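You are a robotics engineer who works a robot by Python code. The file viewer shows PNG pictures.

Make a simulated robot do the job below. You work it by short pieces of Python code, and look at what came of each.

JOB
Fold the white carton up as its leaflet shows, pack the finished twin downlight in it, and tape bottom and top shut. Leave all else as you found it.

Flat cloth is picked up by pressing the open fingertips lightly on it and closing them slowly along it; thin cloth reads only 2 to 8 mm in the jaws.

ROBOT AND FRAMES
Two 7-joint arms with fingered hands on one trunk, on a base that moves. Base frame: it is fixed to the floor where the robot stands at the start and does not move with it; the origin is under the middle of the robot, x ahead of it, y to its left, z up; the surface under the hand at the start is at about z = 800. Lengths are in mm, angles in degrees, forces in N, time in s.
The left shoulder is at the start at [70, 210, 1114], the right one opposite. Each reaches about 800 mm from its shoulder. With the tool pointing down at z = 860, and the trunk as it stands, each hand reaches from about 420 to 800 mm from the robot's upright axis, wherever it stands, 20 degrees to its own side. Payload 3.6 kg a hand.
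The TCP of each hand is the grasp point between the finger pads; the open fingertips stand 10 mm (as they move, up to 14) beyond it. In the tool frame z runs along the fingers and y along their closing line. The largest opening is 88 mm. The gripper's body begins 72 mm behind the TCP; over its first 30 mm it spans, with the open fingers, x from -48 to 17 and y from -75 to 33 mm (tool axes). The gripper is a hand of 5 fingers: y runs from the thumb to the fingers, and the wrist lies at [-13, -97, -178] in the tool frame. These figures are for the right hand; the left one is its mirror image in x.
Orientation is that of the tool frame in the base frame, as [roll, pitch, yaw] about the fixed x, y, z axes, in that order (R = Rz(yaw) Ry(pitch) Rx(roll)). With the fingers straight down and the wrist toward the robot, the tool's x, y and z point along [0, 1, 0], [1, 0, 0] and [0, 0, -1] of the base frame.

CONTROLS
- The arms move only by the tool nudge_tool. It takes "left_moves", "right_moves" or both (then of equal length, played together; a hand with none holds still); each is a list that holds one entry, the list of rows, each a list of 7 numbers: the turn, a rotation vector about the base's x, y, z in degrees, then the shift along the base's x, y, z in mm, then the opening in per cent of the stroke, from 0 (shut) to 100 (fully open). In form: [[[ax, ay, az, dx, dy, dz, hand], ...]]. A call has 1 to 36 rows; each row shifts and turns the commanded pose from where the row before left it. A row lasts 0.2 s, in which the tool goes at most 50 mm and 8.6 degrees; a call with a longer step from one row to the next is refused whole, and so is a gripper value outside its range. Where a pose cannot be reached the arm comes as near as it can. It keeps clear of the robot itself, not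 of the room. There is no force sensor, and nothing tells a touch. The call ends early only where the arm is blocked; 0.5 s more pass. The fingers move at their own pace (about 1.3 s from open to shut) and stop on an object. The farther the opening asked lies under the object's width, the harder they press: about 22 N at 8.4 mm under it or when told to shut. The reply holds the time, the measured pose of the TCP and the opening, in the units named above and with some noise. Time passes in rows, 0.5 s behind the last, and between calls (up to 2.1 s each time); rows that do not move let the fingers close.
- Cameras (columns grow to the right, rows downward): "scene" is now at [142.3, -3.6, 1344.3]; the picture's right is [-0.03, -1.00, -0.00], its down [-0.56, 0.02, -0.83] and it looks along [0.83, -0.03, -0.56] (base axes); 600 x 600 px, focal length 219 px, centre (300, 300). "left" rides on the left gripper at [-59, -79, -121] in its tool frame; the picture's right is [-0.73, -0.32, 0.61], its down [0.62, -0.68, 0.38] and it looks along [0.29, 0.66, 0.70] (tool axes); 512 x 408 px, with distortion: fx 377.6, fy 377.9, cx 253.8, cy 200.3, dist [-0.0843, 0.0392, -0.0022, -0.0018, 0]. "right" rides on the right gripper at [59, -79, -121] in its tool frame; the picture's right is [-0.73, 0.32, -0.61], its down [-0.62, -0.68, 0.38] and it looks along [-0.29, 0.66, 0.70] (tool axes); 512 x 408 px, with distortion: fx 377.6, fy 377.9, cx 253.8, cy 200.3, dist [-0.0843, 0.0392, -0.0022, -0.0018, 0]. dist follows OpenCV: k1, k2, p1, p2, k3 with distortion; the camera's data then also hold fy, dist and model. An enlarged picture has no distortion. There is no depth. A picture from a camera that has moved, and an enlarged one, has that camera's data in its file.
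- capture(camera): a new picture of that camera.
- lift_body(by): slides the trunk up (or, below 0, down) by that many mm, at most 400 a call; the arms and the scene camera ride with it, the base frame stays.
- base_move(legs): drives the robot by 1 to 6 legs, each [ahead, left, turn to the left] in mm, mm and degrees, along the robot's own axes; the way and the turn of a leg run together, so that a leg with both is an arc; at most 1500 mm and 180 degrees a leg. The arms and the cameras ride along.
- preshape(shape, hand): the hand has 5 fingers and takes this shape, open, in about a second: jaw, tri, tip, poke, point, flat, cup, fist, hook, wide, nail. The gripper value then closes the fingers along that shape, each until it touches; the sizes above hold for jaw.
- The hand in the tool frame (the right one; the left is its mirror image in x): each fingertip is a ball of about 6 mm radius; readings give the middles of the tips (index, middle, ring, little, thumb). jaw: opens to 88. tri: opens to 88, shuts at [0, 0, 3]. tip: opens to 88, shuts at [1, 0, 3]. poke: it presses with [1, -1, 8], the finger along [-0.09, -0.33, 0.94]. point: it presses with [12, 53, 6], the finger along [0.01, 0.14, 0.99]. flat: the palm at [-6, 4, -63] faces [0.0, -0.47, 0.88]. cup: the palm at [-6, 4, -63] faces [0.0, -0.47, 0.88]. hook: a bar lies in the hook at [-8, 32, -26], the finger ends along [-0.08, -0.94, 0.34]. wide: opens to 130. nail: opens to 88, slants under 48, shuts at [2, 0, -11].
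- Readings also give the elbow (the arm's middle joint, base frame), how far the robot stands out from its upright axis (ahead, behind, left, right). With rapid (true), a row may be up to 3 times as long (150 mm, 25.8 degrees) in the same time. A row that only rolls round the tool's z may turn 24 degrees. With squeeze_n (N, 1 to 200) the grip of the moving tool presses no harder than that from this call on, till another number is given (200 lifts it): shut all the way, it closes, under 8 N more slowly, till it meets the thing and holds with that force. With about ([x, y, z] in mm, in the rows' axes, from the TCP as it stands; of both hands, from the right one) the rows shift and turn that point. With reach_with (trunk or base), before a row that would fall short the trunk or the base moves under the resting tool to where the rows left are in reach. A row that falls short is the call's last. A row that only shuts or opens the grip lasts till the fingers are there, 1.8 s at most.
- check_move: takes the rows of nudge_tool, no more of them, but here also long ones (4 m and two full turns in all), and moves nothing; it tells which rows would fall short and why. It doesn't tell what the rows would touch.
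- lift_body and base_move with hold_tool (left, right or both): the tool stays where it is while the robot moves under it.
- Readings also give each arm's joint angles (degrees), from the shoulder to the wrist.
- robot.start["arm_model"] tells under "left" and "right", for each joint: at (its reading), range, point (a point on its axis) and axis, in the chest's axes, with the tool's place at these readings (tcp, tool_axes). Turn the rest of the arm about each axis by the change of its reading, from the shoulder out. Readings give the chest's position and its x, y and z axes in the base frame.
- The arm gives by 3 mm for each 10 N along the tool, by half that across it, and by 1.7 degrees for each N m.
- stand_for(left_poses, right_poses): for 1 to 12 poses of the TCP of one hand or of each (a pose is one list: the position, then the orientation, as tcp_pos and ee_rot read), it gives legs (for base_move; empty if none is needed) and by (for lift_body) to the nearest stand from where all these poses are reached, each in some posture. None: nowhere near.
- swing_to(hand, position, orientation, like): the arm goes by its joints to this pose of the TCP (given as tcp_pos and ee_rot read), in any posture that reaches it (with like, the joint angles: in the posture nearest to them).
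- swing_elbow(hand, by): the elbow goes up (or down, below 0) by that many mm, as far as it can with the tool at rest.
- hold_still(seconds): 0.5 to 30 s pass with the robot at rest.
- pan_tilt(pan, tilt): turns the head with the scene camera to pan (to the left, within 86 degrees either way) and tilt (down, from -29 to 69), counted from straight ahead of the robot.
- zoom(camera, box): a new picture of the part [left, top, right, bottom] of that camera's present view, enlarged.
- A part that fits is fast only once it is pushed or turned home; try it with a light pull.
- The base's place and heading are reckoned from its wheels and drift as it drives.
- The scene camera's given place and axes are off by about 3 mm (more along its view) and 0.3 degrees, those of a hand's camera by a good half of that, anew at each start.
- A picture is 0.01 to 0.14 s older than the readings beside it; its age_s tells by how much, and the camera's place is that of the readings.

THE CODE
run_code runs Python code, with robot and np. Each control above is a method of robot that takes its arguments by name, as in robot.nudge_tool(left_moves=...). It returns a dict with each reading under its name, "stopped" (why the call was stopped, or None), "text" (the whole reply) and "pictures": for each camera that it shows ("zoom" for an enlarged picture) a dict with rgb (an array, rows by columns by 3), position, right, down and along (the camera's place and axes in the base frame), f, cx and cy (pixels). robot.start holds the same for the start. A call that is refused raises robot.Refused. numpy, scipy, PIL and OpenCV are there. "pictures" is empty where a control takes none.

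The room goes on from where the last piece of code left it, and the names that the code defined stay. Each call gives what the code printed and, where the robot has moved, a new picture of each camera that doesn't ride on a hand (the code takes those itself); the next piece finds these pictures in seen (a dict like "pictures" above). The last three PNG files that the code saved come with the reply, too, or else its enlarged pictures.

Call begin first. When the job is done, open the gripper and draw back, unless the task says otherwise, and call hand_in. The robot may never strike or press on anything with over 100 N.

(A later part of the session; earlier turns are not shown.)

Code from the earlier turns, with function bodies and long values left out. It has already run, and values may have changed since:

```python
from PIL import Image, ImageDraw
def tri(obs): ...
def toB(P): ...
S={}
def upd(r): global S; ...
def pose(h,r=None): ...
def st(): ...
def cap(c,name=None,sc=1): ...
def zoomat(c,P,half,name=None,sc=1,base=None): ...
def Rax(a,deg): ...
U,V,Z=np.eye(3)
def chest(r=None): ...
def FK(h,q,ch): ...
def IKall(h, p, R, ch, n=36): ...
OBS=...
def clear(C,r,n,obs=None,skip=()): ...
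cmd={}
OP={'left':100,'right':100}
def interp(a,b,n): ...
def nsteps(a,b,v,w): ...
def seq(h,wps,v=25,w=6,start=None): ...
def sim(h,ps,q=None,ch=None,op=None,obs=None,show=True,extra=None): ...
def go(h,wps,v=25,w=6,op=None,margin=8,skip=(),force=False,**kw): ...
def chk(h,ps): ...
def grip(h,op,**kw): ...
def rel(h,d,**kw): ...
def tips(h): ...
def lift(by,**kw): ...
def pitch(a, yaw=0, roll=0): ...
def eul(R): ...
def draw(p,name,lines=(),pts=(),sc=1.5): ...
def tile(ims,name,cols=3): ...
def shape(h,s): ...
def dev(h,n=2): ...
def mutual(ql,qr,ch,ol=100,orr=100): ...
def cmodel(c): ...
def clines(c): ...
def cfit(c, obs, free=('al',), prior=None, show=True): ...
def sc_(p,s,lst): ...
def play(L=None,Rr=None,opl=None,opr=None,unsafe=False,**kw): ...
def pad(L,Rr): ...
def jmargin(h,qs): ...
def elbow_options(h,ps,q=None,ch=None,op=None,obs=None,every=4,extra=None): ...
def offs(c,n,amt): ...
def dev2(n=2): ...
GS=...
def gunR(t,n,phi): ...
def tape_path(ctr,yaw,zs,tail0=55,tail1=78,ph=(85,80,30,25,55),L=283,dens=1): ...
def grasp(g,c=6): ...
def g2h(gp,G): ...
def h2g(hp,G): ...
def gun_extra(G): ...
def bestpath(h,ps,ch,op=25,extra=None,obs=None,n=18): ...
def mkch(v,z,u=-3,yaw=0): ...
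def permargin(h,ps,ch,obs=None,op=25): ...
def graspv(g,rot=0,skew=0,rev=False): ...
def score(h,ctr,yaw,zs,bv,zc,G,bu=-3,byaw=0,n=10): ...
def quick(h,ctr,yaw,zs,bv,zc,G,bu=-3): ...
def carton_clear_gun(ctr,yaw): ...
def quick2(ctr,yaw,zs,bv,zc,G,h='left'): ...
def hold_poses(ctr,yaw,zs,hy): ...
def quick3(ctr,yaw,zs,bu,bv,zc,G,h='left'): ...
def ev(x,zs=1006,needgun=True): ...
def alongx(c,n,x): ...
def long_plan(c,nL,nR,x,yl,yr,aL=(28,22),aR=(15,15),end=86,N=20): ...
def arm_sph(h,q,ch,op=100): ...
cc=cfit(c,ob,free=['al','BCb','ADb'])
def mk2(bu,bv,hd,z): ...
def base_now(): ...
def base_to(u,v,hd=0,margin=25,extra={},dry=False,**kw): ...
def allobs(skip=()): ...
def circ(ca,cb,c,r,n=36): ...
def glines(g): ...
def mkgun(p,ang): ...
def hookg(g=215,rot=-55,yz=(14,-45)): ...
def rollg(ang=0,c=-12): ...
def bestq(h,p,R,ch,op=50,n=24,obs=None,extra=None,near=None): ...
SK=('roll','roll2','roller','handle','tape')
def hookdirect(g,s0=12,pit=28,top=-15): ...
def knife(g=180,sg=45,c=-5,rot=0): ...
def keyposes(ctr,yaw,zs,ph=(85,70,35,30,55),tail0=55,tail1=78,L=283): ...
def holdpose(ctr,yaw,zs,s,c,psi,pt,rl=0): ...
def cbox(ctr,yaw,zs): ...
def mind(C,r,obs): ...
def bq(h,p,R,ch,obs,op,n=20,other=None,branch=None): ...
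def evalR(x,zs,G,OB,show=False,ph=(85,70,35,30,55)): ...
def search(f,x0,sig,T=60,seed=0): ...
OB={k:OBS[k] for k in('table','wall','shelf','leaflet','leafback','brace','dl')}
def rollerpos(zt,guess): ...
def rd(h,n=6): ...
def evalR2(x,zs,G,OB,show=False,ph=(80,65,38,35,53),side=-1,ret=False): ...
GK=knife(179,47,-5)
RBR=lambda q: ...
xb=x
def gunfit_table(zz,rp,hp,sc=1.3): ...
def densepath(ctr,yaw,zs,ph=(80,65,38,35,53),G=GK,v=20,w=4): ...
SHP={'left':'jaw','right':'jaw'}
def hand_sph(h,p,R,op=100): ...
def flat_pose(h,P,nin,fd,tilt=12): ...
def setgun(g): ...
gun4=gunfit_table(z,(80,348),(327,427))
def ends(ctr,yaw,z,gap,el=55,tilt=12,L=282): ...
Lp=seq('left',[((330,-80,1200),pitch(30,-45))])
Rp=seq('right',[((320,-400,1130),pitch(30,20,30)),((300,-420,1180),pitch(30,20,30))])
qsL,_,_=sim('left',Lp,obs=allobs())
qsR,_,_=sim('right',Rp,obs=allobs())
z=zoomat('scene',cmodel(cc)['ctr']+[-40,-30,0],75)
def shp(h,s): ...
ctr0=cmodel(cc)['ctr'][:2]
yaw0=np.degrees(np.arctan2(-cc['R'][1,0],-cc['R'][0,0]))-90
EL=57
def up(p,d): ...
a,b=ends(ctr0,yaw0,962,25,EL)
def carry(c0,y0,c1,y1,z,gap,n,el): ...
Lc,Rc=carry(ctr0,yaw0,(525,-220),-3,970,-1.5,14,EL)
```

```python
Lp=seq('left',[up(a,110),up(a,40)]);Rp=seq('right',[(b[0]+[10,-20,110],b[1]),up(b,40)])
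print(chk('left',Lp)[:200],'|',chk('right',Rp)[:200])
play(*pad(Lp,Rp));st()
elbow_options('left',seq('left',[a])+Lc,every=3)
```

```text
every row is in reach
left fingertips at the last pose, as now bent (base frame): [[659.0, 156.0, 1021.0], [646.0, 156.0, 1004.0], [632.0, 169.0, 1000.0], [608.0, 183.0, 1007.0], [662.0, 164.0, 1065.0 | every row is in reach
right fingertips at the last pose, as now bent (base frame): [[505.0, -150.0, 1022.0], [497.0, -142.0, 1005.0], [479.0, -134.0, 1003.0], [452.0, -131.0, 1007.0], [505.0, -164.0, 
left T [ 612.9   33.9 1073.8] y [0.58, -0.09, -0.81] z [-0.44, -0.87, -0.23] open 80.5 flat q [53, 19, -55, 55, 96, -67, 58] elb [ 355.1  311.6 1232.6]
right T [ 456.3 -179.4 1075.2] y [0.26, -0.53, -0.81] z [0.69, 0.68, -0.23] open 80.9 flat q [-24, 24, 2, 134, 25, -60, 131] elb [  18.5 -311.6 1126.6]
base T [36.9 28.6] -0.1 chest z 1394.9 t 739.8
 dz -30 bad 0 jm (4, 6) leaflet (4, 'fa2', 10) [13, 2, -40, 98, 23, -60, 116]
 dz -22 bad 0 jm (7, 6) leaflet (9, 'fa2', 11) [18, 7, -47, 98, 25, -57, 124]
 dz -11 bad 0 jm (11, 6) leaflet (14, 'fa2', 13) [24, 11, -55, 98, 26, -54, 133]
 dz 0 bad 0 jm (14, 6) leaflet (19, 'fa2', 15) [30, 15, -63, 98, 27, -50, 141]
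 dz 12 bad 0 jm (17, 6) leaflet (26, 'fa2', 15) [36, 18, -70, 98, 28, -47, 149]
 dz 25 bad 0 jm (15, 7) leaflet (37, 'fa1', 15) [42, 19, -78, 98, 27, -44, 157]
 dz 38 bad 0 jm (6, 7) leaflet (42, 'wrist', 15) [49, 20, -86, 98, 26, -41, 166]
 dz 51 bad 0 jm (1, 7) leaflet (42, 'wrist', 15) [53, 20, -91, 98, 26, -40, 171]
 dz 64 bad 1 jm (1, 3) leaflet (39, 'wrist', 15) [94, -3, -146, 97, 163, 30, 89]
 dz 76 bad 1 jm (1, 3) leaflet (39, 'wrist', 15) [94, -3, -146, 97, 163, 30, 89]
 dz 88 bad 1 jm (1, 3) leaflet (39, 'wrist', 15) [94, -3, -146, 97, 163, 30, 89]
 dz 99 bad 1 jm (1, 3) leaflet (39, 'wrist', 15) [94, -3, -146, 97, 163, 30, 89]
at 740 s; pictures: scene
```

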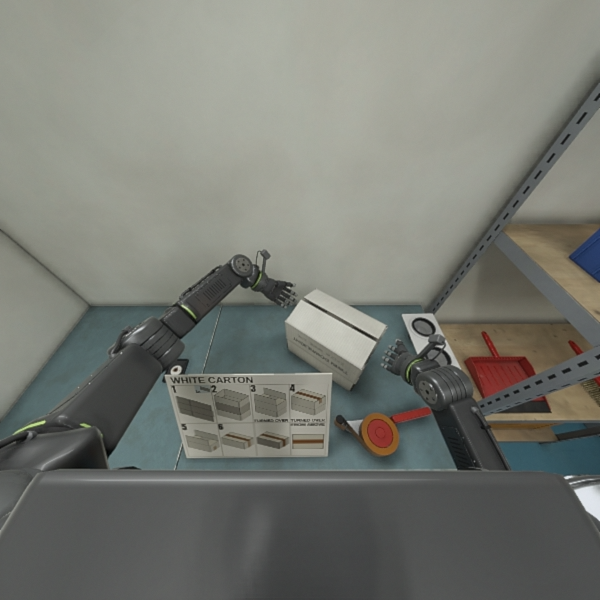

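```python
upd(robot.swing_elbow(hand='left',by=28));st()
play(*pad(seq('left',[a],v=15),seq('right',[b],v=15)))
a2,b2=ends(ctr0,yaw0,962,6,EL)
play(*pad(seq('left',[a2],v=8),seq('right',[b2],v=8)))
t0_=Rax(Z,yaw0)@V
def gapnow(t): return round(float((tips('left')[1]-tips('right')[1])@t)-12,1)
print(dev('left',3),dev('right',3),gapnow(t0_),S['left_fingertips'][1],S['right_fingertips'][1])
for gp in(2,0,-2):
    a2,b2=ends(ctr0,yaw0,962,gp,EL);play([a2],[b2])
    dl=dev('left',3);dr=dev('right',3);print(gp,round(dl[0]@t0_,1),round(dr[0]@t0_,1),dl[1],dr[1],gapnow(t0_),S['left_fingertips'][1],S['right_fingertips'][1])
pL=cap('left');pR=cap('right');tile([Image.fromarray(pL['rgb']),Image.fromarray(pR['rgb'])],'a.png',2)
```

```text
left T [ 613.3   34.1 1074.2] y [0.59, -0.09, -0.81] z [-0.45, -0.87, -0.23] open 80.5 flat q [61, 22, -73, 55, 113, -59, 56] elb [ 370.1  328.6 1258.5]
right T [ 456.2 -179.1 1075.3] y [0.26, -0.53, -0.81] z [0.69, 0.69, -0.23] open 80.9 flat q [-24, 24, 2, 134, 25, -60, 131] elb [  19.9 -310.4 1126. ]
base T [36.9 28.6] -0.1 chest z 1392.9 t 740.8
 off left [-0.5 -2.8  1.6] [-0.1 -0.  -0. ]
(array([ 0.6, -0.7, -0. ]), array([-0. , -0.1,  0. ])) (array([-0.7,  0. ,  2. ]), array([-0. ,  0.1, -0.4])) 294.4 [9.3, 88.1, -16.6] [-9.6, 88.7, -15.6]
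2 -1.0 -0.9 [-0.  -0.1  0.2] [-0.   0.1 -0.4] 285.6 [9.6, 88.9, -15.8] [-9.6, 88.7, -15.6]
0 -0.4 -0.1 [ 0.  -0.2  0.1] [-0.1  0.2 -0.3] 284.8 [8.9, 90.2, -17.0] [-8.4, 88.7, -17.1]
 off left [2.3 1.3 0.2] [ 0.2 -0.2  0.3]
-2 2.5 -1.7 [ 0.2 -0.3  0.2] [-0.4  0.4 -0.4] 284.5 [8.7, 89.9, -17.2] [-8.7, 88.8, -16.9]
at 758 s; pictures: scene, a.png
```

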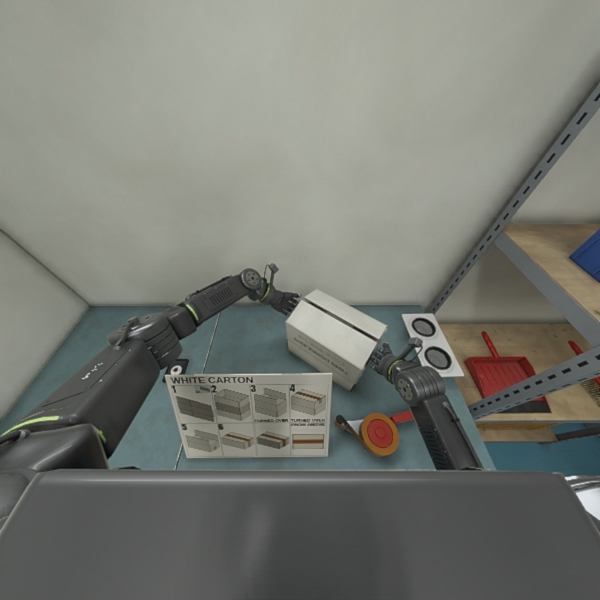

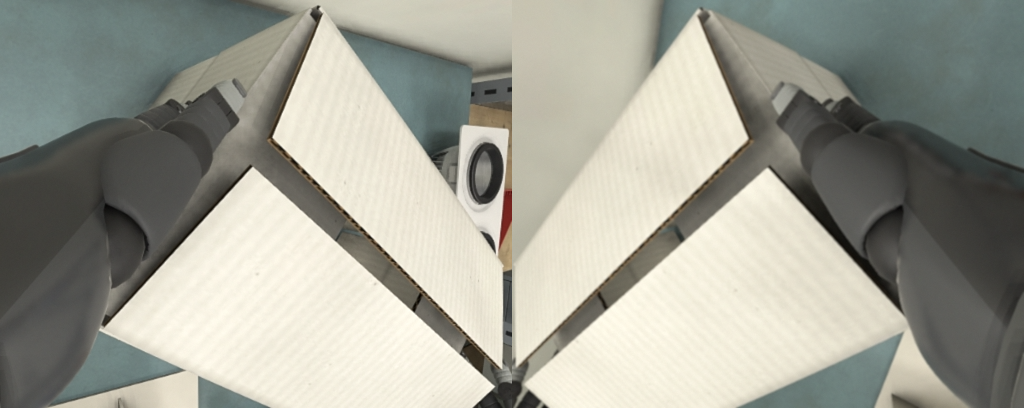

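```python
a2,b2=ends(ctr0,yaw0,970,-1.2,EL);play(*pad(seq('left',[a2],v=4),seq('right',[b2],v=4)))
Lc,Rc=carry(ctr0,yaw0,(525,-220),-3,970,-1.2,22,EL)
qs,_,_=sim('left',Lc);qs,_,_=sim('right',Rc)
play(Lc[:11],Rc[:11]);st()
qs,_,_=sim('left',Lc[11:]);qs,_,_=sim('right',Rc[11:])
p=cap('scene','a.png',1.3)
```

```text
off left [ 2.1 -1.6 -1. ] [ 0.4 -0.3  0.2]
left 22 rows; unreachable [] 0 | clear {'leaflet': (36, 'fa1', 21)} | q [43, 20, -79, 98, 27, -44, 158]
right 22 rows; unreachable [] 0 | clear {'shelf': (62, 'wrist', 21)} | q [-11, 53, 4, 91, 97, -58, 64]
left T [ 545.6  -45.3 1042.8] y [0.59, 0.1, -0.8] z [-0.17, -0.96, -0.24] open 80.8 flat q [59, 28, -89, 86, 80, -29, 109] elb [ 352.7  351.3 1246.5]
right T [ 473.7 -244.6 1042.5] y [0.4, -0.44, -0.81] z [0.47, 0.85, -0.23] open 80.3 flat q [-22, 46, 4, 115, 64, -44, 105] elb [  54.9 -404.7 1186.9]
base T [36.9 28.6] -0.1 chest z 1393.3 t 762.0
left 11 rows; unreachable [] 0 | clear {'leaflet': (39, 'fa2', 10)} | q [44, 20, -80, 98, 27, -44, 159]
right 11 rows; unreachable [] 0 | clear {'shelf': (62, 'wrist', 10)} | q [-11, 53, 4, 91, 97, -58, 64]
at 762 s; pictures: scene, a.png
```

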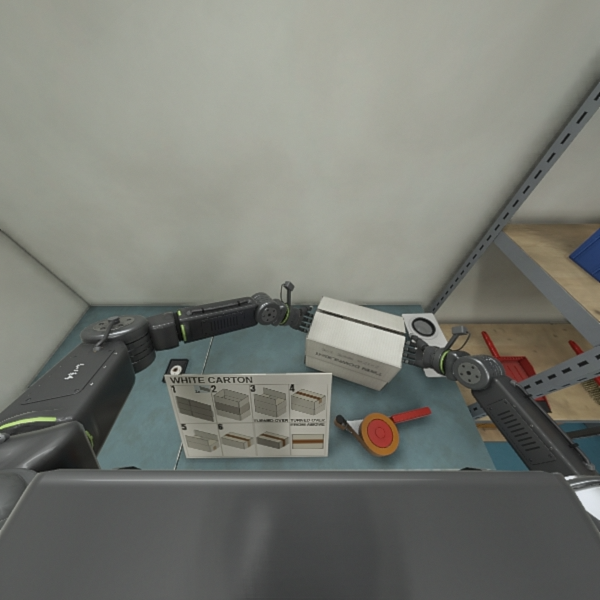

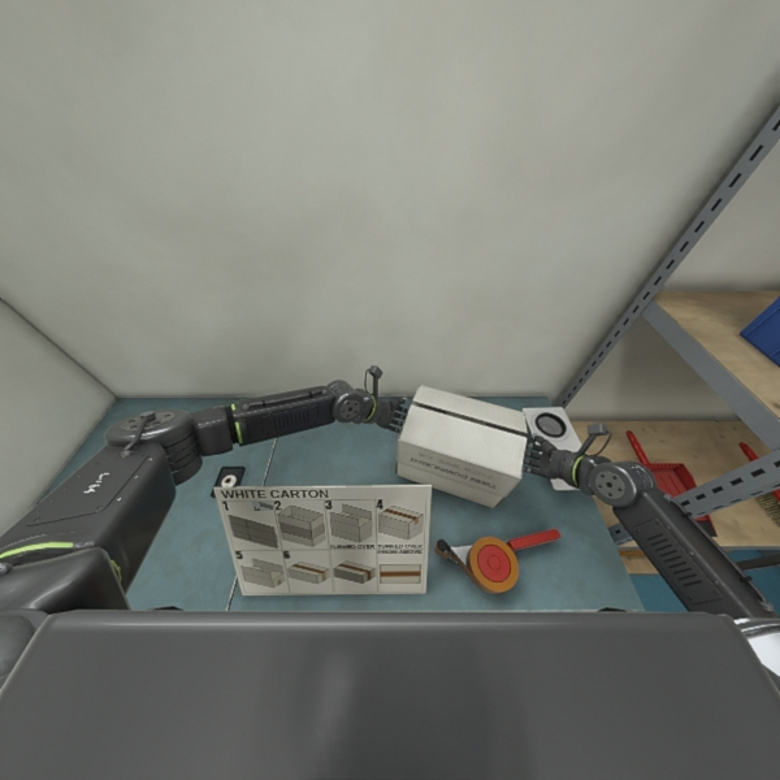

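```python
play(Lc[11:],Rc[11:])
a2,b2=ends((525,-220),-3,962.5,-1.2,EL);play(*pad(seq('left',[a2],v=3),seq('right',[b2],v=3)))
a2,b2=ends((525,-220),-3,963,15,EL);play(*pad(seq('left',[a2],v=4),seq('right',[b2],v=4)))
Lp=seq('left',[up(a2,110)]);Rp=seq('right',[up(b2,110)])
sim('left',Lp);sim('right',Rp)
play(Lp,Rp);st()
dR=Rax(Z,-3-yaw0);c0=cmodel(cc)['ctr'];cc['p']=np.array([525,-220,c0[2]])+dR@(cc['p']-c0);cc['R']=dR@cc['R']
z=zoomat('scene',cmodel(cc)['ctr']+[-20,0,0],65);draw(z,'a.png',clines(cc),sc=1.5)
pL=cap('left');draw(pL,'l.png',clines(cc));pR=cap('right');draw(pR,'r.png',clines(cc))
```

```text
off left [-0.  -3.8  0.7] [ 0.3 -0.2  0.2]
left 5 rows; unreachable [] 0 | clear {'leaflet': (35, 'fa0', 0)} | q [46, 22, -68, 112, 36, -60, 155]
right 5 rows; unreachable [] 0 | clear {'shelf': (45, 'wrist', 0)} | q [-16, 62, 17, 100, 103, -64, 75]
 off left [-0.6 -3.   1. ] [ 0.3 -0.2  0.3]
left T [ 494.2  -99.1 1147. ] y [0.54, 0.26, -0.8] z [0.11, -0.97, -0.24] open 80.4 flat q [45, 21, -67, 113, 35, -62, 155] elb [ 325.4  323.4 1192.4]
right T [ 481.9 -338.5 1144.6] y [0.51, -0.3, -0.81] z [0.2, 0.95, -0.23] open 80.3 flat q [-18, 62, 18, 101, 103, -63, 75] elb [  94.9 -460.4 1257. ]
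base T [36.9 28.6] -0.1 chest z 1393.3 t 769.9
at 770 s; pictures: scene, a.png, l.png, r.png
```

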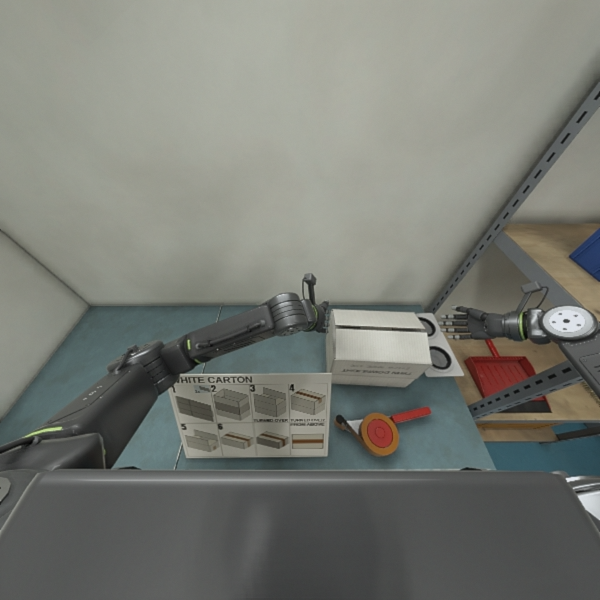

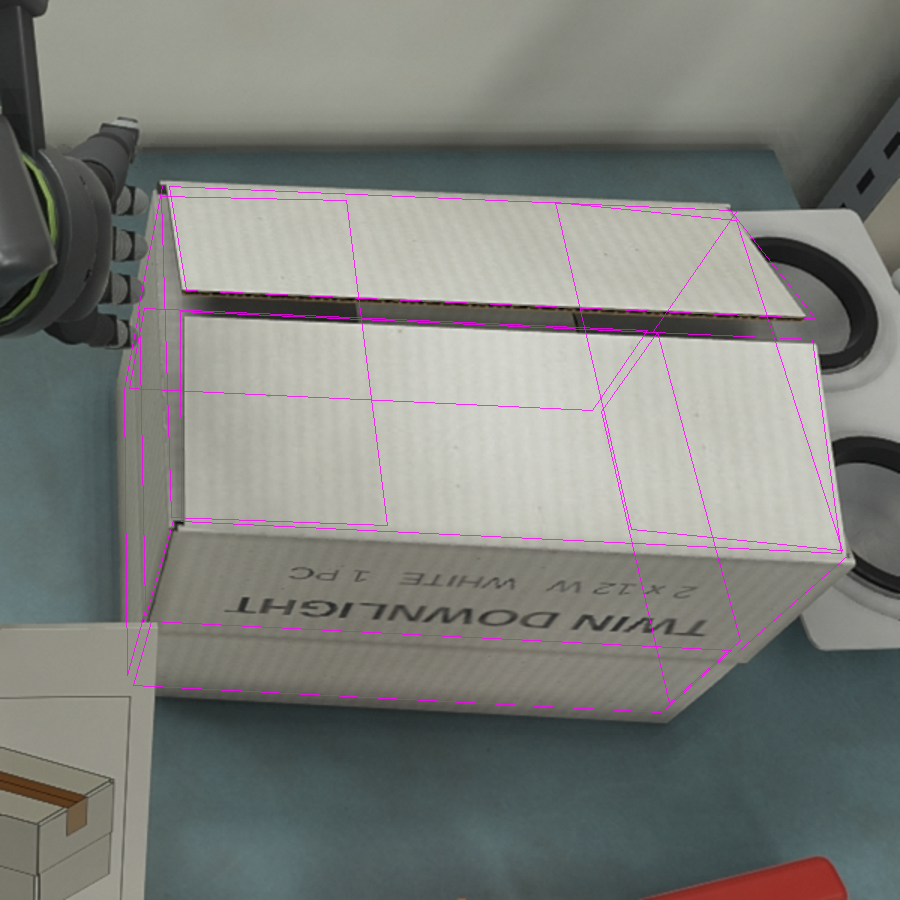

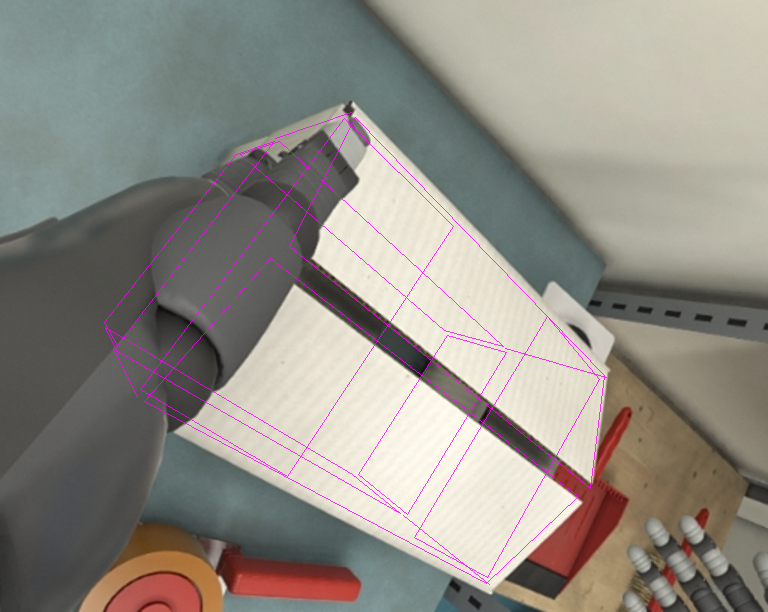

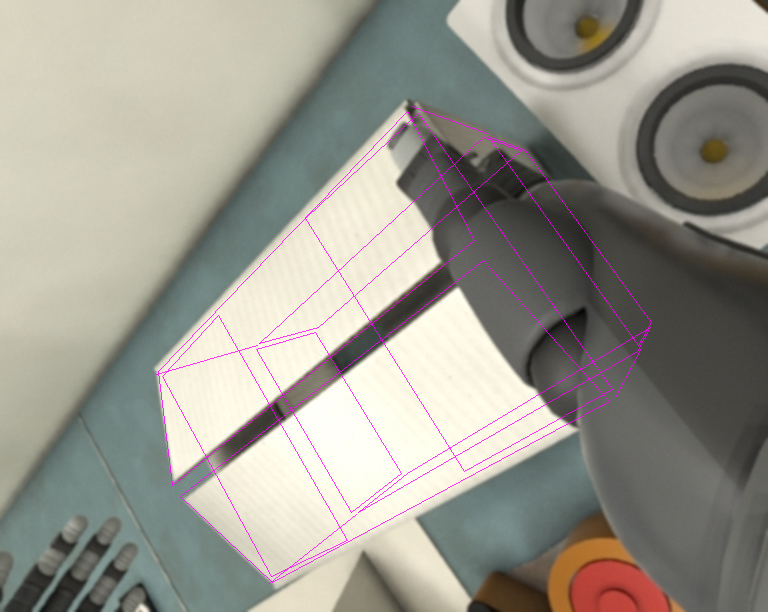

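```python
lst=[('ADb.A1',184,316),('ADb.D1',816,344),('BCb.B1',183,291),('BCb.C1',806,317)]
obs_=sc_(z,1.5,lst)+sc_(pL,1.5,[('ADb.D1',581,502),('BCb.C1',591,484)])+sc_(pR,1.5,[('ADb.A1',182,497),('BCb.B1',173,483)])
print(tri([(z,816/1.5,344/1.5),(pL,581/1.5,502/1.5)]) if False else '')
cc2=cfit(cc,obs_,free=('ADb','BCb'),prior=lambda d,P:[300*d['R'][0,2],300*d['R'][1,2],P['ctr'][2]-947])
cc=cc2
shp('left','jaw');grip('left',0);shp('right','jaw');grip('right',52)
chb=mk2(-4,28,0,1393)
pk=g2h(gun4,GK)
ctr=cmodel(cc)['ctr'][:2];yaw=np.degrees(np.arctan2(-cc['R'][1,0],-cc['R'][0,0]))-90;print(ctr,yaw)
gs=densepath(ctr,yaw,1004);t=Rax(Z,yaw)@V
g_pre=(gs[0][0]-t*25+[0,0,30],gs[0][1])
gmid=(np.array([330,-330,1000.]),interp(gun4,g_pre,2)[0][1])
def gseq(gl,v=25,w=6):
    out=[]
    for a,b in zip(gl[:-1],gl[1:]): out+=interp(a,b,nsteps(a,b,v,w))
    return out
gtr=gseq([gun4,up(gun4,60),(np.array([300,-170,960.]),interp(gun4,g_pre,4)[0][1]),(np.array([330,-330,1020.]),interp(gun4,g_pre,4)[2][1]),(np.array([400,-400,1030.]),g_pre[1]),(g_pre[0]+[0,0,50],g_pre[1]),g_pre])
o2={k:OBS[k] for k in('wall','shelf','leaflet','leafback','brace','dl')};o2['carton']=cbox(ctr,yaw,1035)
ps=[pk]+[g2h(g,GK) for g in gtr]
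r=bestpath('right',ps,chb,op=20,obs=o2,n=24,extra=gun_extra(GK))
for a in r[:8]: print(a[:4],a[4][0].round().tolist(),a[4][-1].round().tolist())
st()
```

```text
fit [2.0, 1.8, 1.1, 2.9, 1.9, 1.9, 1.9, 0.6] al 89.1 {'BCb': np.float64(66.2), 'ADb': np.float64(66.8), 'ABb': np.float64(86.4), 'DCb': np.float64(85.6)} ctr [ 524.2 -219.9  944.3] x [-0.052, -0.999, 0.002] z [0.0, 0.002, 1.0]
 off left [-0.6 -2.9  0.9] [ 0.4 -0.1  0.1]
[ 524.2 -219.9] -2.983380456238905
(24, (27, 4), 'carton', (24, 'held', 28)) [34.0, 56.0, -111.0, 60.0, 37.0, 47.0, 76.0] [78.0, 86.0, -92.0, 96.0, -57.0, 39.0, 64.0]
(24, (27, 4), 'carton', (24, 'held', 28)) [21.0, 57.0, -87.0, 60.0, 17.0, 44.0, 86.0] [49.0, 86.0, -60.0, 96.0, -60.0, 41.0, 66.0]
(24, (27, 4), 'carton', (24, 'held', 28)) [8.0, 55.0, -64.0, 60.0, -4.0, 43.0, 97.0] [9.0, 78.0, -13.0, 96.0, -72.0, 49.0, 71.0]
(24, (25, 2), 'carton', (24, 'held', 28)) [-2.0, 51.0, -43.0, 60.0, -24.0, 45.0, 108.0] [-33.0, 109.0, 2.0, 96.0, -17.0, 27.0, 36.0]
(24, (13, 6), 'carton', (24, 'held', 28)) [-11.0, 38.0, -10.0, 60.0, -60.0, 55.0, 123.0] [-46.0, 97.0, 26.0, 96.0, -46.0, 34.0, 57.0]
(24, (13, 6), 'carton', (24, 'held', 28)) [-11.0, 38.0, -10.0, 60.0, 120.0, -55.0, -57.0] [-46.0, 97.0, 26.0, 96.0, 134.0, -34.0, -123.0]
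(10, (5, 1), 'carton', (24, 'held', 28)) [-8.0, 45.0, -25.0, 60.0, -43.0, 49.0, 117.0] [-61.0, 95.0, 44.0, 96.0, -52.0, 36.0, 61.0]
(10, (5, 1), 'carton', (24, 'held', 28)) [-8.0, 45.0, -25.0, 60.0, 137.0, -49.0, -63.0] [-61.0, 95.0, 44.0, 96.0, 128.0, -36.0, -119.0]
left T [ 494.2  -99.  1146.9] y [0.54, 0.25, -0.8] z [0.1, -0.97, -0.24] open 0.0 jaw q [45, 21, -67, 113, 35, -62, 155] elb [ 325.4  323.4 1192.4]
right T [ 482.1 -338.6 1144.5] y [0.51, -0.3, -0.81] z [0.2, 0.95, -0.23] open 45.3 jaw q [-18, 62, 18, 101, 103, -63, 75] elb [  94.9 -460.4 1257. ]
base T [36.9 28.6] -0.1 chest z 1393.3 t 777.4
at 777 s; pictures: scene
```

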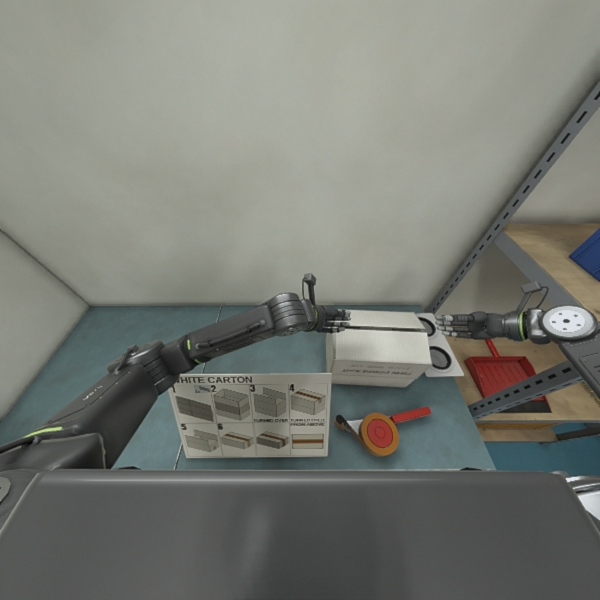

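```python
RBR=lambda q: q[1]<100 and q[0]>0 and q[2]<-10 and q[5]>0
f=lambda y: evalR2(np.r_[ctr,yaw,y],1004,GK,OB,ph=(80,65,40,36,62))
y0=xb[3:].copy();print(f(y0))
y,fx,n=search(f,y0,[25,25,6,6,10,5,20,4],80,2);print(y.round().tolist(),fx,n)
Q=evalR2(np.r_[ctr,yaw,y],1004,GK,OB,True,ph=(80,65,40,36,62),ret=True)
```

```text
(np.float64(17.58353957200402), (21.835384888217092, 'Lb-other'))
[-6.0, 37.0, -5.0, 1389.0, -19.0, 24.0, -5.0, -5.0] (np.float64(23.58343030274559), (30.0, 'R4-j2')) 323
0 (69.0156139911949, 'shelf') [49.0, 73.0, -59.0, 93.0, -72.0, 43.0, 72.0]
1 (67.4986438798005, 'shelf') [62.0, 76.0, -63.0, 96.0, -71.0, 49.0, 78.0]
2 (77.5, 'j4') [92.0, 66.0, -98.0, 113.0, -105.0, 47.0, 117.0]
3 (37.5, 'j7') [104.0, -6.0, -119.0, 86.0, -108.0, 65.0, 157.0]
4 (30.0, 'j2') [89.0, -11.0, -122.0, 74.0, -119.0, 66.0, 157.0]
5 (35.0, 'j6') [67.0, 23.0, -85.0, 102.0, -141.0, 67.0, 147.0]
a (32.434385669893274, 'leaflet') [58.0, -10.0, -98.0, 60.0, -3.0, -52.0, 94.0]
b (35.0, 'j2') [34.0, -9.0, -74.0, 74.0, -24.0, -58.0, 72.0]
[(30, 'R4-j2'), (32, 'La-leaflet'), (35, 'Lb-j2'), (35, 'R5-j6'), (38, 'R3-j7'), (50, 'carton-dl'), (51, 'lha-leaflet'), (58, 'gun0-dl'), (63, 'lhb-leaflet'), (67, 'R1-shelf')]
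at 777 s; pictures: none, as the robot has not moved
```

```python
HP=dict(psi=-19,pt=24,rl=-5)
ha=holdpose(ctr,yaw,1004,0,0,**HP);hb=holdpose(ctr,yaw,1004,-5,-66,**HP)
lw=(ha[0]+[-20,70,120],ha[1])
Lp=seq('left',[(cmd['left'][0]+[0,0,20],None),lw]);qs,_,_=sim('left',Lp,obs=allobs());print(jmargin('left',qs))
Rp=seq('right',[((400,-340,1130),pitch(20,40,25)),up(pk,200)]);qs,_,_=sim('right',Rp,obs=allobs());print(jmargin('right',qs))
c2=mk2(-6,35,-4,1393);Rp2=seq('right',[pk],start=(FK('right',qs[-1],c2)[0],FK('right',qs[-1],c2)[1]))
qs,_,_=sim('right',Rp2,q=qs[-1],ch=c2,obs=allobs(SK));print(jmargin('right',qs))
```

```text
left 20 rows; unreachable [] 0 | clear {'leaflet': (68, 'fa0', 0)} | q [78, 2, -105, 103, 11, -73, 100]
(8, 6)
right 26 rows; unreachable [] 0 | clear {'shelf': (24, 'wrist', 14), 'cAD': (63, 'l', 23), 'cADb': (63, 'l', 23), 'cDCb': (67, 'l', 23)} | q [-41, 35, 30, 113, 101, -66, -19]
(1, 6)
right 9 rows; unreachable [] 0 | clear {'table': (10, 'l', 8), 'cAD': (68, 'pip2', 7), 'cADt': (56, 'pip3', 8), 'cDCt': (66, 'pip3', 8)} | q [-5, 27, 5, 57, 97, -67, -53]
(14, 6)
at 777 s; pictures: none, as the robot has not moved
```

```python
play(Lp)
go('right',[((440,-300,1160),None)])
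base_to(-6,35,-4)
def jpath(h,q0,q1,ch=None,obs=None,op=None,n=20,extra=None):
    ch=ch or chest();best={};other='left' if h=='right' else 'right';mm=999
    for f in np.linspace(0,1,n):
        q=np.array(q0)+(np.array(q1)-q0)*f;C,r,nn=arm_sph(h,q,ch,OP[h] if op is None else op)
        if extra is not None:
            p,R,_,_=FK(h,q,ch);C=np.vstack([C,p+extra[:,:3]@R.T]);r=np.r_[r,extra[:,3]];nn=nn+['held']*len(extra)
        for k,v in clear(C,r,nn,obs or allobs()).items():
            if k not in best or v[0]<best[k][0]: best[k]=(v[0],v[1],round(f,2))
        qo=S[other+'_joint angles'];mm=min(mm,(mutual(q,qo,ch) if h=='left' else mutual(qo,q,ch))[0])
    return {k:v for k,v in best.items() if v[0]<80},mm
tp=(pk[0]+[-10,20,230],pk[1]);ch=chest()
for q,m,e in IKall('right',*tp,ch,18):
    if q[5]>0 and m>8: print(q.round().tolist(),round(m),e.round(),jpath('right',S['right_joint angles'],q))
```

```text
off left [ 1.4 -2.2  0.7] [-0.  -0.4 -0.2]
base clear {}
left T [ 449.2 -176.6 1133.2] y [0.82, -0.4, 0.41] z [0.33, -0.26, -0.91] open 0.0 jaw q [78, 2, -105, 103, 11, -73, 100] elb [ 376.5  200.9 1324.1]
right T [ 377.4 -320.7 1160.8] y [0.48, -0.34, -0.81] z [0.27, 0.94, -0.24] open 45.3 jaw q [-31, 58, 29, 116, 98, -62, 83] elb [ -25.8 -444.9 1252.1]
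base T [-3.  33.4] -3.9 chest z 1394.7 t 786.5
[-50.0, 111.0, -13.0, 115.0, 47.0, 31.0, 72.0] 16 [ 128. -479. 1440.] ({'cAD': (50, 'r', np.float64(0.68)), 'cADb': (49, 'r', np.float64(0.63)), 'cDC': (58, 'l', np.float64(0.63)), 'cDCb': (52, 'r', np.float64(0.68))}, 101)
[-28.0, 95.0, -23.0, 115.0, 6.0, 23.0, 107.0] 29 [  60. -492. 1396.] ({'cAD': (61, 'l', np.float64(0.79)), 'cADb': (56, 'r', np.float64(0.58)), 'cDC': (69, 'l', np.float64(0.68)), 'cDCb': (62, 'r', np.float64(0.79)), 'cBCb': (79, 'm', np.float64(0.53))}, 96)
[-52.0, 78.0, 13.0, 115.0, -39.0, 28.0, 145.0] 14 [   3. -484. 1338.] ({}, 95)
[-41.0, 62.0, 14.0, 115.0, -65.0, 42.0, 164.0] 8 [ -37. -454. 1272.] ({}, 86)
at 786 s; pictures: scene
```

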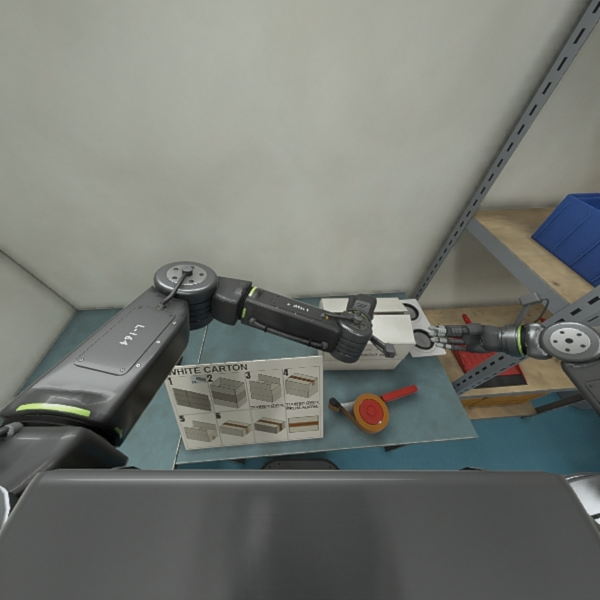

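```python
tp=(pk[0]+[-20,10,250],pk[1])
cands=[(q,m,e) for q,m,e in IKall('right',*tp,ch,36) if q[5]>0 and m>8]
o2={k:OBS[k] for k in('wall','shelf','leaflet','leafback','brace','dl')};o2['carton']=cbox(ctr,yaw,1035)
for q,m,e in cands:
    ps=seq('right',[up(pk,90),pk],start=tp);qs,bad,best=sim('right',ps,q=q,obs=o2,show=False)
    q2,bad2,best2=sim('right',[g2h(g,GK) for g in gtr],q=qs[-1],obs=o2,show=False)
    print(q.round().tolist(),e.round(),min(v[0] for v in jpath('right',S['right_joint angles'],q)[0].values()) if jpath('right',S['right_joint angles'],q)[0] else 80,'|',qs[-1].round().tolist(),jmargin('right',qs),len(bad),'|',q2[-1].round().tolist(),jmargin('right',q2),best2['shelf'])
```

```text
[-56.0, 134.0, -25.0, 117.0, 73.0, 55.0, 56.0] [ 218. -424. 1489.] 52 | [1.0, 46.0, -36.0, 58.0, -40.0, 48.0, 116.0] (1, 1) 1 | [-51.0, 108.0, 26.0, 93.0, -30.0, 29.0, 46.0] (15, 1) (47, 'wrist', 12)
[-50.0, 127.0, -23.0, 117.0, 65.0, 46.0, 60.0] [ 183. -447. 1485.] 54 | [-1.0, 44.0, -32.0, 58.0, -44.0, 49.0, 117.0] (1, 1) 1 | [-50.0, 109.0, 24.0, 93.0, -27.0, 29.0, 45.0] (16, 1) (47, 'wrist', 12)
[-44.0, 119.0, -23.0, 117.0, 56.0, 39.0, 67.0] [ 147. -466. 1475.] 56 | [1.0, 46.0, -36.0, 58.0, -40.0, 48.0, 116.0] (1, 1) 1 | [-51.0, 108.0, 26.0, 93.0, -30.0, 29.0, 46.0] (15, 1) (47, 'wrist', 12)
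[-37.0, 111.0, -24.0, 117.0, 43.0, 32.0, 76.0] [ 111. -479. 1459.] 58 | [1.0, 46.0, -36.0, 58.0, -40.0, 48.0, 116.0] (1, 1) 1 | [-51.0, 108.0, 26.0, 93.0, -30.0, 29.0, 46.0] (15, 1) (47, 'wrist', 12)
[-24.0, 104.0, -31.0, 117.0, 25.0, 27.0, 91.0] [  75. -488. 1439.] 60 | [-0.0, 45.0, -34.0, 58.0, -42.0, 48.0, 117.0] (25, 1) 0 | [-51.0, 109.0, 25.0, 93.0, -28.0, 29.0, 45.0] (15, 1) (47, 'wrist', 12)
[7.0, 98.0, -56.0, 117.0, 3.0, 25.0, 110.0] [  42. -492. 1413.] 64 | [10.0, 51.0, -60.0, 58.0, -16.0, 44.0, 104.0] (30, 4) 0 | [31.0, 74.0, -33.0, 93.0, -75.0, 51.0, 72.0] (24, 6) (48, 'wrist', 11)
[75.0, 97.0, -118.0, 117.0, -20.0, 26.0, 130.0] [  12. -490. 1384.] 76 | [41.0, 51.0, -121.0, 58.0, 40.0, 48.0, 77.0] (18, 3) 0 | [104.0, 79.0, -121.0, 93.0, -50.0, 36.0, 60.0] (11, 3) (47, 'wrist', 12)
[-56.0, 69.0, 25.0, 117.0, -53.0, 37.0, 157.0] [ -35. -471. 1318.] 80 | [-4.0, 39.0, -20.0, 58.0, -56.0, 53.0, 122.0] (17, 1) 0 | [-54.0, 107.0, 31.0, 93.0, -34.0, 30.0, 50.0] (12, 1) (47, 'wrist', 12)
at 786 s; pictures: none, as the robot has not moved
```

```python
def swing(h,hp,like=None):
    kw={} if like is None else dict(like=[float(a) for a in like])
    upd(robot.swing_to(hand=h,position=[float(a) for a in toB(hp[0])],orientation=eul(hp[1]),**kw));cmd[h]=hp;print(S['stopped']);st()
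swing('right',tp,cands[5][0])
go('right',[up(pk,90)],v=20,skip=SK);st()
pR=cap('right');draw(pR,'r.png',glines(gun4),sc=1.5)
z=zoomat('scene',np.array([300,-240,850.]),55);draw(z,'b.png',glines(gun4),sc=1.3)
```

```text
None
left T [ 449.1 -176.6 1133.4] y [0.82, -0.4, 0.41] z [0.33, -0.26, -0.91] open 0.0 jaw q [78, 2, -105, 103, 11, -74, 100] elb [ 378.2  198.8 1322.9]
right T [ 296.5 -272.9 1084. ] y [0.98, 0.19, 0.0] z [-0.14, 0.72, -0.68] open 45.9 jaw q [4, 99, -54, 118, 6, 25, 107] elb [  44.5 -487.8 1419.2]
base T [-3.  33.4] -3.9 chest z 1393.3 t 789.0
left T [ 448.8 -176.7 1133.3] y [0.82, -0.4, 0.41] z [0.33, -0.26, -0.91] open 0.0 jaw q [78, 2, -105, 103, 11, -74, 100] elb [ 378.2  198.8 1322.9]
right T [ 315.8 -282.1  924.8] y [0.98, 0.19, 0.0] z [-0.14, 0.72, -0.68] open 45.9 jaw q [5, 69, -56, 86, -14, 33, 112] elb [  58.5 -460.  1261.4]
base T [-3.  33.4] -3.9 chest z 1393.4 t 791.3
at 791 s; pictures: scene, r.png, b.png
```

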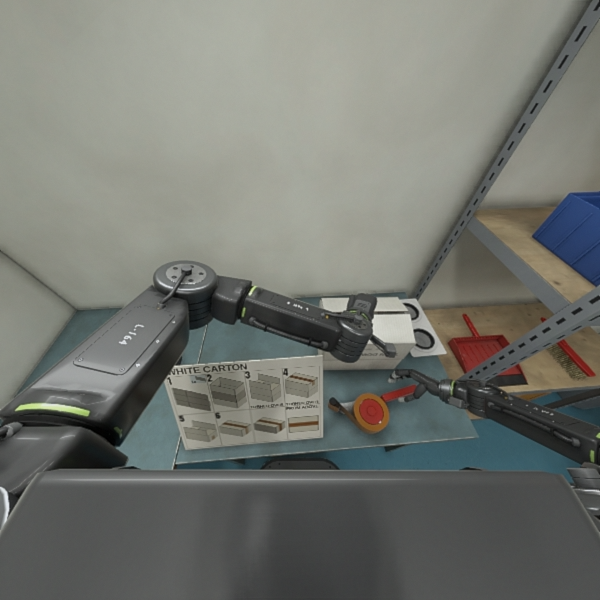

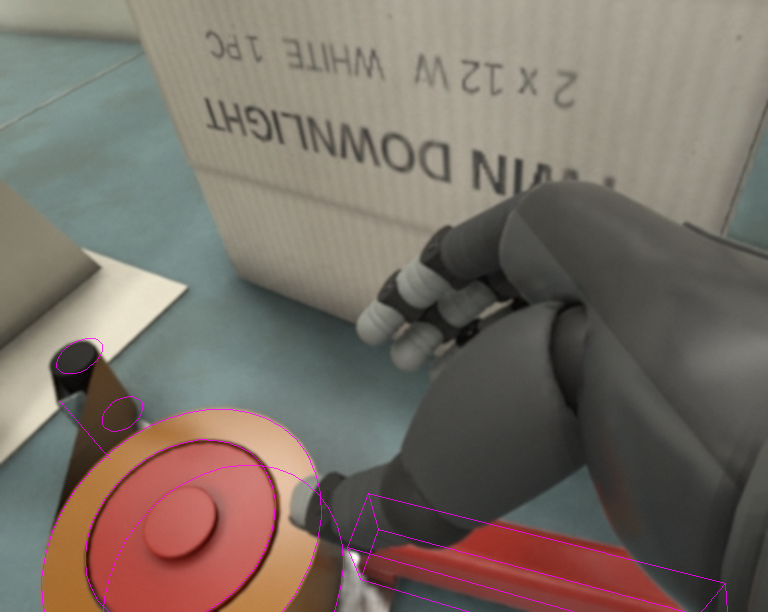

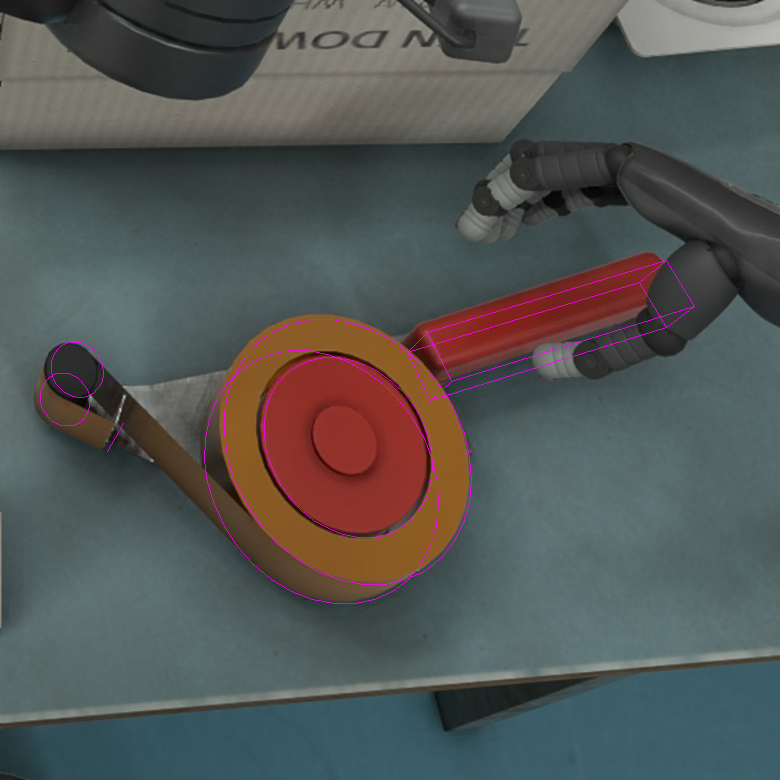

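```python
an=np.degrees(np.arctan2(gun4[1][1,0],gun4[1][0,0]));gun4=mkgun(gun4[0]+[-0.5,0.5,0],an+1.0);setgun(gun4)
GK=knife(180,47,-3);GK=(GK[0]+[0,-1.5,0],GK[1]);pk=g2h(gun4,GK)
go('right',[up(pk,15)],v=15,skip=SK);d0=dev('right',3);print(d0)
go('right',[pk],v=4,skip=SK);print(dev('right',3))
pR=cap('right');draw(pR,'r.png',glines(gun4),sc=1.5)
grip('right',0,squeeze_n=200);grip('right',0);upd(robot.hold_still(seconds=1));print(S['right_opening'],np.round(S['right_fingertips']).tolist(),dev('right',2))
rel('right',[0,0,25],v=5,skip=SK);print(S['right_opening'],np.round(S['right_fingertips']).tolist(),dev('right',3))
g=h2g(pose('right'),GK)
pR=cap('right');draw(pR,'b.png',glines(g),sc=1.5)
z=zoomat('scene',np.array([300,-240,850.]),55);draw(z,'a.png',glines(g),sc=1.3)
```

```text
(array([-1. ,  0.9, -0.1]), array([-0. ,  0.1,  0.1]))
(array([-0.2,  0.4,  1.3]), array([-0.5, -0.1,  0.1]))
12.0 [[1.0, 12.0, 4.0], [-10.0, 12.0, 2.0], [-24.0, 12.0, -0.0], [-37.0, 10.0, -10.0], [-0.0, -17.0, 4.0]] (array([-0.1,  1.2,  0.5]), array([ 0.1, -0.3,  0.3]))
9.5 [[7.0, 12.0, 4.0], [-9.0, 12.0, 2.0], [-24.0, 11.0, 0.0], [-37.0, 10.0, -10.0], [-2.0, -17.0, 3.0]] (array([0.5, 0.7, 0. ]), array([0.2, 0.2, 0.2]))
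at 805 s; pictures: scene, r.png, b.png, a.png
```

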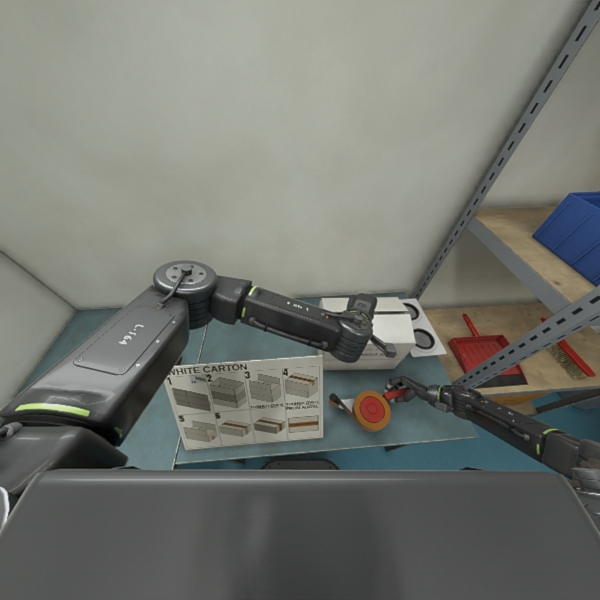

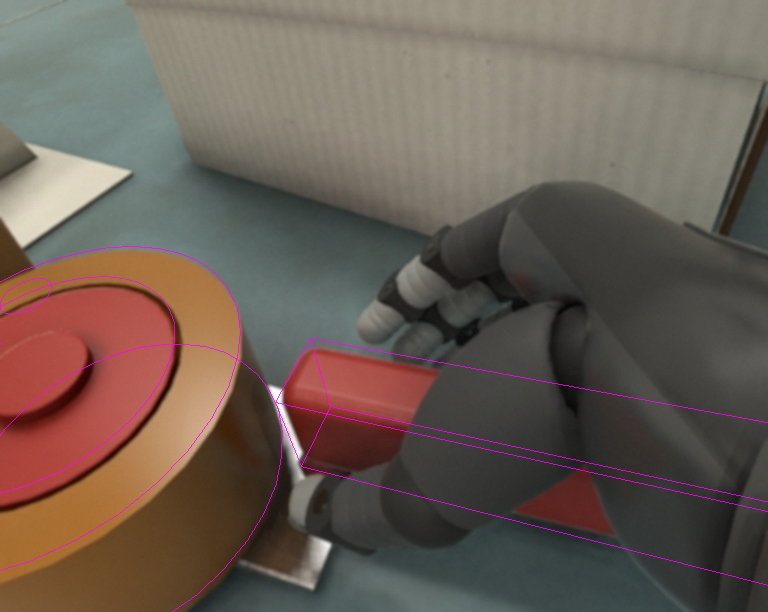

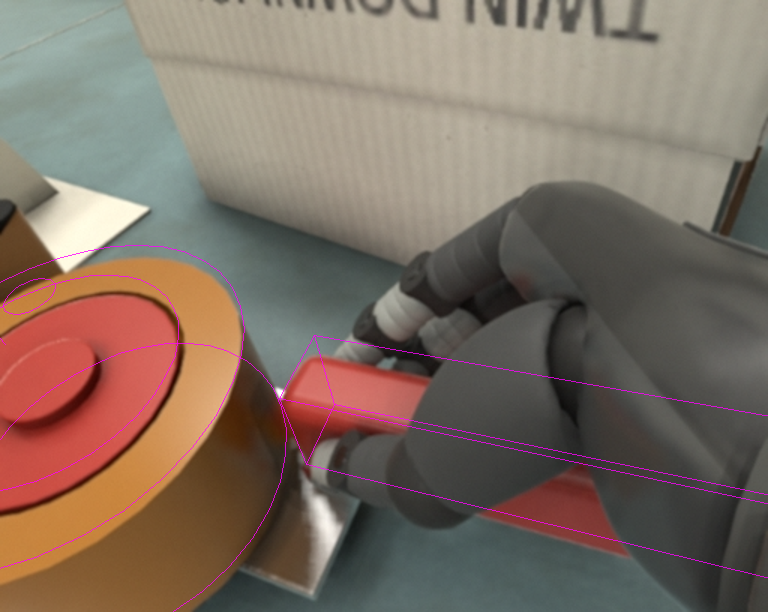

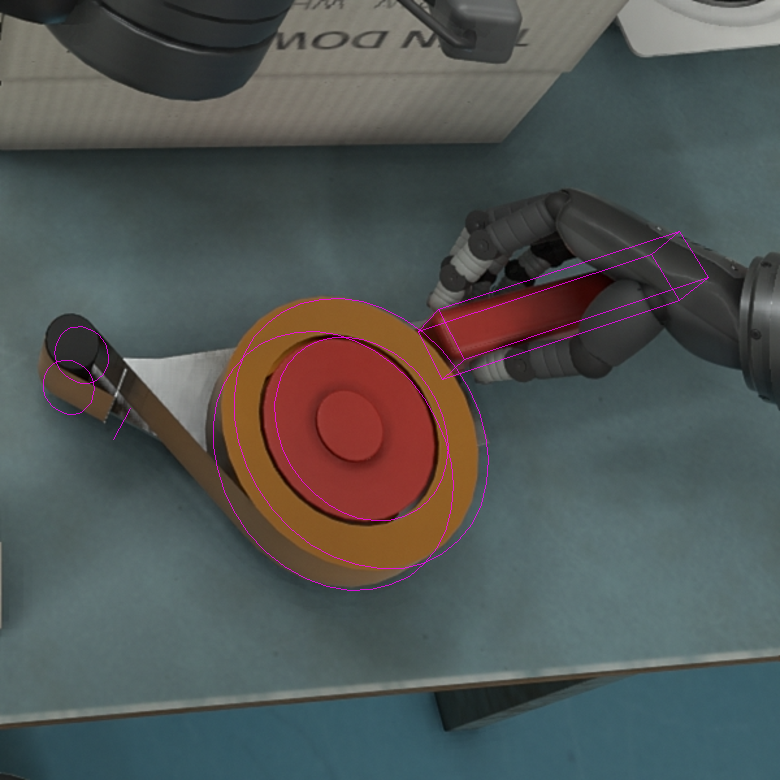

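```python
def gunsim(gl,G,ql=None,q=None,obs=None,show=True):
    ps=[g2h(g,G) for g in gl];ch=chest()
    qs,bad,best=sim('right',ps,q=q,obs=obs,op=20,extra=gun_extra(G),show=show)
    Cl,rl,nl=arm_sph('left',S['left_joint angles'] if ql is None else ql,ch,OP['left']);m=(999,)
    for i,(qq,g) in enumerate(zip(qs,gl)):
        C,r,n=arm_sph('right',qq,ch,20);C=np.vstack([C,g[0]+GS[:,:3]@g[1].T]);r=np.r_[r,GS[:,3]];n=n+['gun']*len(GS)
        D=np.linalg.norm(C[:,None]-Cl[None],axis=2)-r[:,None]-rl[None];a,b=np.unravel_index(D.argmin(),D.shape);m=min(m,(round(D.min()),n[a],nl[b],i))
    if show: print(' jm',jmargin('right',qs),'to left',m)
    return ps,qs,bad,best,m
for k in SK: OBS.pop(k,None)
g_now=h2g(cmd['right'],GK);mid=interp(g_now,g_pre,4)
gtr=gseq([g_now,up(g_now,40),(np.array([300,-190,960.]),mid[0][1]),(np.array([330,-340,1020.]),mid[2][1]),(np.array([390,-400,1030.]),g_pre[1]),(g_pre[0]+[-40,-5,40],g_pre[1])],v=15,w=4)
o2=dict(OBS);o2['carton']=cbox(ctr,yaw,1035)
ps,qs,bad,best,m=gunsim(gtr,GK,obs=o2)
print(chk('right',ps)[:150])
```

```text
right 40 rows; unreachable [] 0 | clear {'table': (36, 'held', 0), 'shelf': (31, 'wrist', 15), 'leaflet': (36, 'held', 2), 'leafback': (35, 'held', 0), 'brace': (52, 'held', 0), 'carton': (31, 'held', 39)} | q [29, 87, -34, 102, -64, 47, 72]
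 jm (26, 4) to left (174, 'gun', 'i', 16)
every row is in reach
right fingertips at the last pose, as now bent (base frame): [[531.0, -309.0, 1193.0], [542.0, -305.0, 1204.0], [550.0, -302.0,
at 805 s; pictures: scene
```

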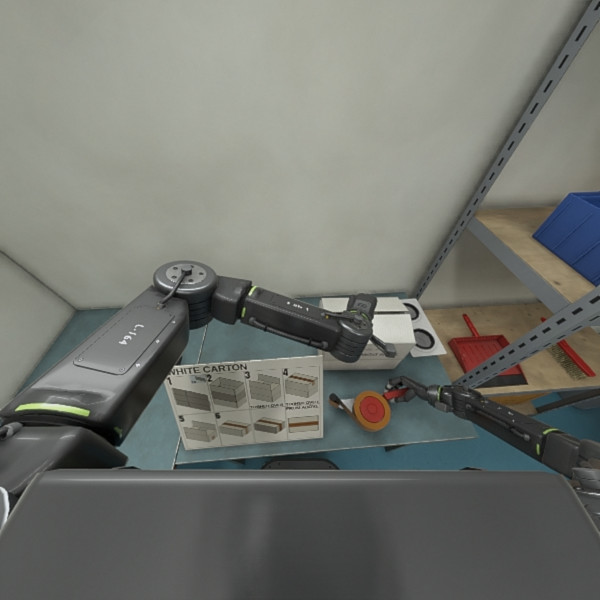

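```python
play(None,ps[:18]);st();print(S['right_opening'],np.round(S['right_fingertips']).tolist())
g=h2g(pose('right'),GK);pR=cap('right');draw(pR,'b.png',glines(g),sc=1.2)
qs,bad,best=sim('right',ps[18:],obs=o2,op=20,extra=gun_extra(GK))
if best['shelf'][0]>20:
    play(None,ps[18:]);st();print(S['right_opening'],np.round(S['right_fingertips']).tolist())
g=h2g(pose('right'),GK);pR=cap('right');draw(pR,'r.png',glines(g),sc=1.2)
z=zoomat('scene',g[0]+[0,0,90],55);draw(z,'a.png',glines(g),sc=1.3)
```

```text
left T [ 448.7 -178.3 1131.3] y [0.82, -0.4, 0.41] z [0.33, -0.26, -0.91] open 0.0 jaw q [78, 2, -105, 103, 11, -74, 100] elb [ 374.4  200.  1323.3]
right T [ 373.  -385.5 1108.7] y [0.63, 0.75, 0.2] z [0.1, 0.18, -0.98] open 9.5 jaw q [20, 95, -48, 102, -33, 40, 96] elb [  45.3 -489.6 1404.7]
base T [-3.  33.4] -3.9 chest z 1391.3 t 808.8
9.5 [[4.0, 13.0, 4.0], [-10.0, 12.0, 3.0], [-23.0, 9.0, 1.0], [-37.0, 8.0, -11.0], [1.0, -17.0, 3.0]]
right 22 rows; unreachable [] 0 | clear {'shelf': (32, 'wrist', 0), 'carton': (31, 'held', 21)} | q [29, 87, -34, 102, -64, 47, 72]
left T [ 448.6 -178.3 1131.4] y [0.82, -0.4, 0.41] z [0.33, -0.26, -0.91] open 0.0 jaw q [78, 2, -105, 103, 11, -74, 100] elb [ 374.4  200.  1323.3]
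right T [ 471.3 -405.7 1202. ] y [0.05, 0.98, -0.17] z [0.67, -0.16, -0.72] open 10.1 jaw q [28, 88, -33, 103, -63, 46, 72] elb [  61.6 -489.7 1382.9]
base T [-3.  33.4] -3.9 chest z 1392.6 t 813.7
10.1 [[7.0, 13.0, 4.0], [-10.0, 12.0, 3.0], [-23.0, 9.0, 1.0], [-35.0, 8.0, -10.0], [2.0, -17.0, 4.0]]
at 814 s; pictures: scene, b.png, r.png, a.png
```

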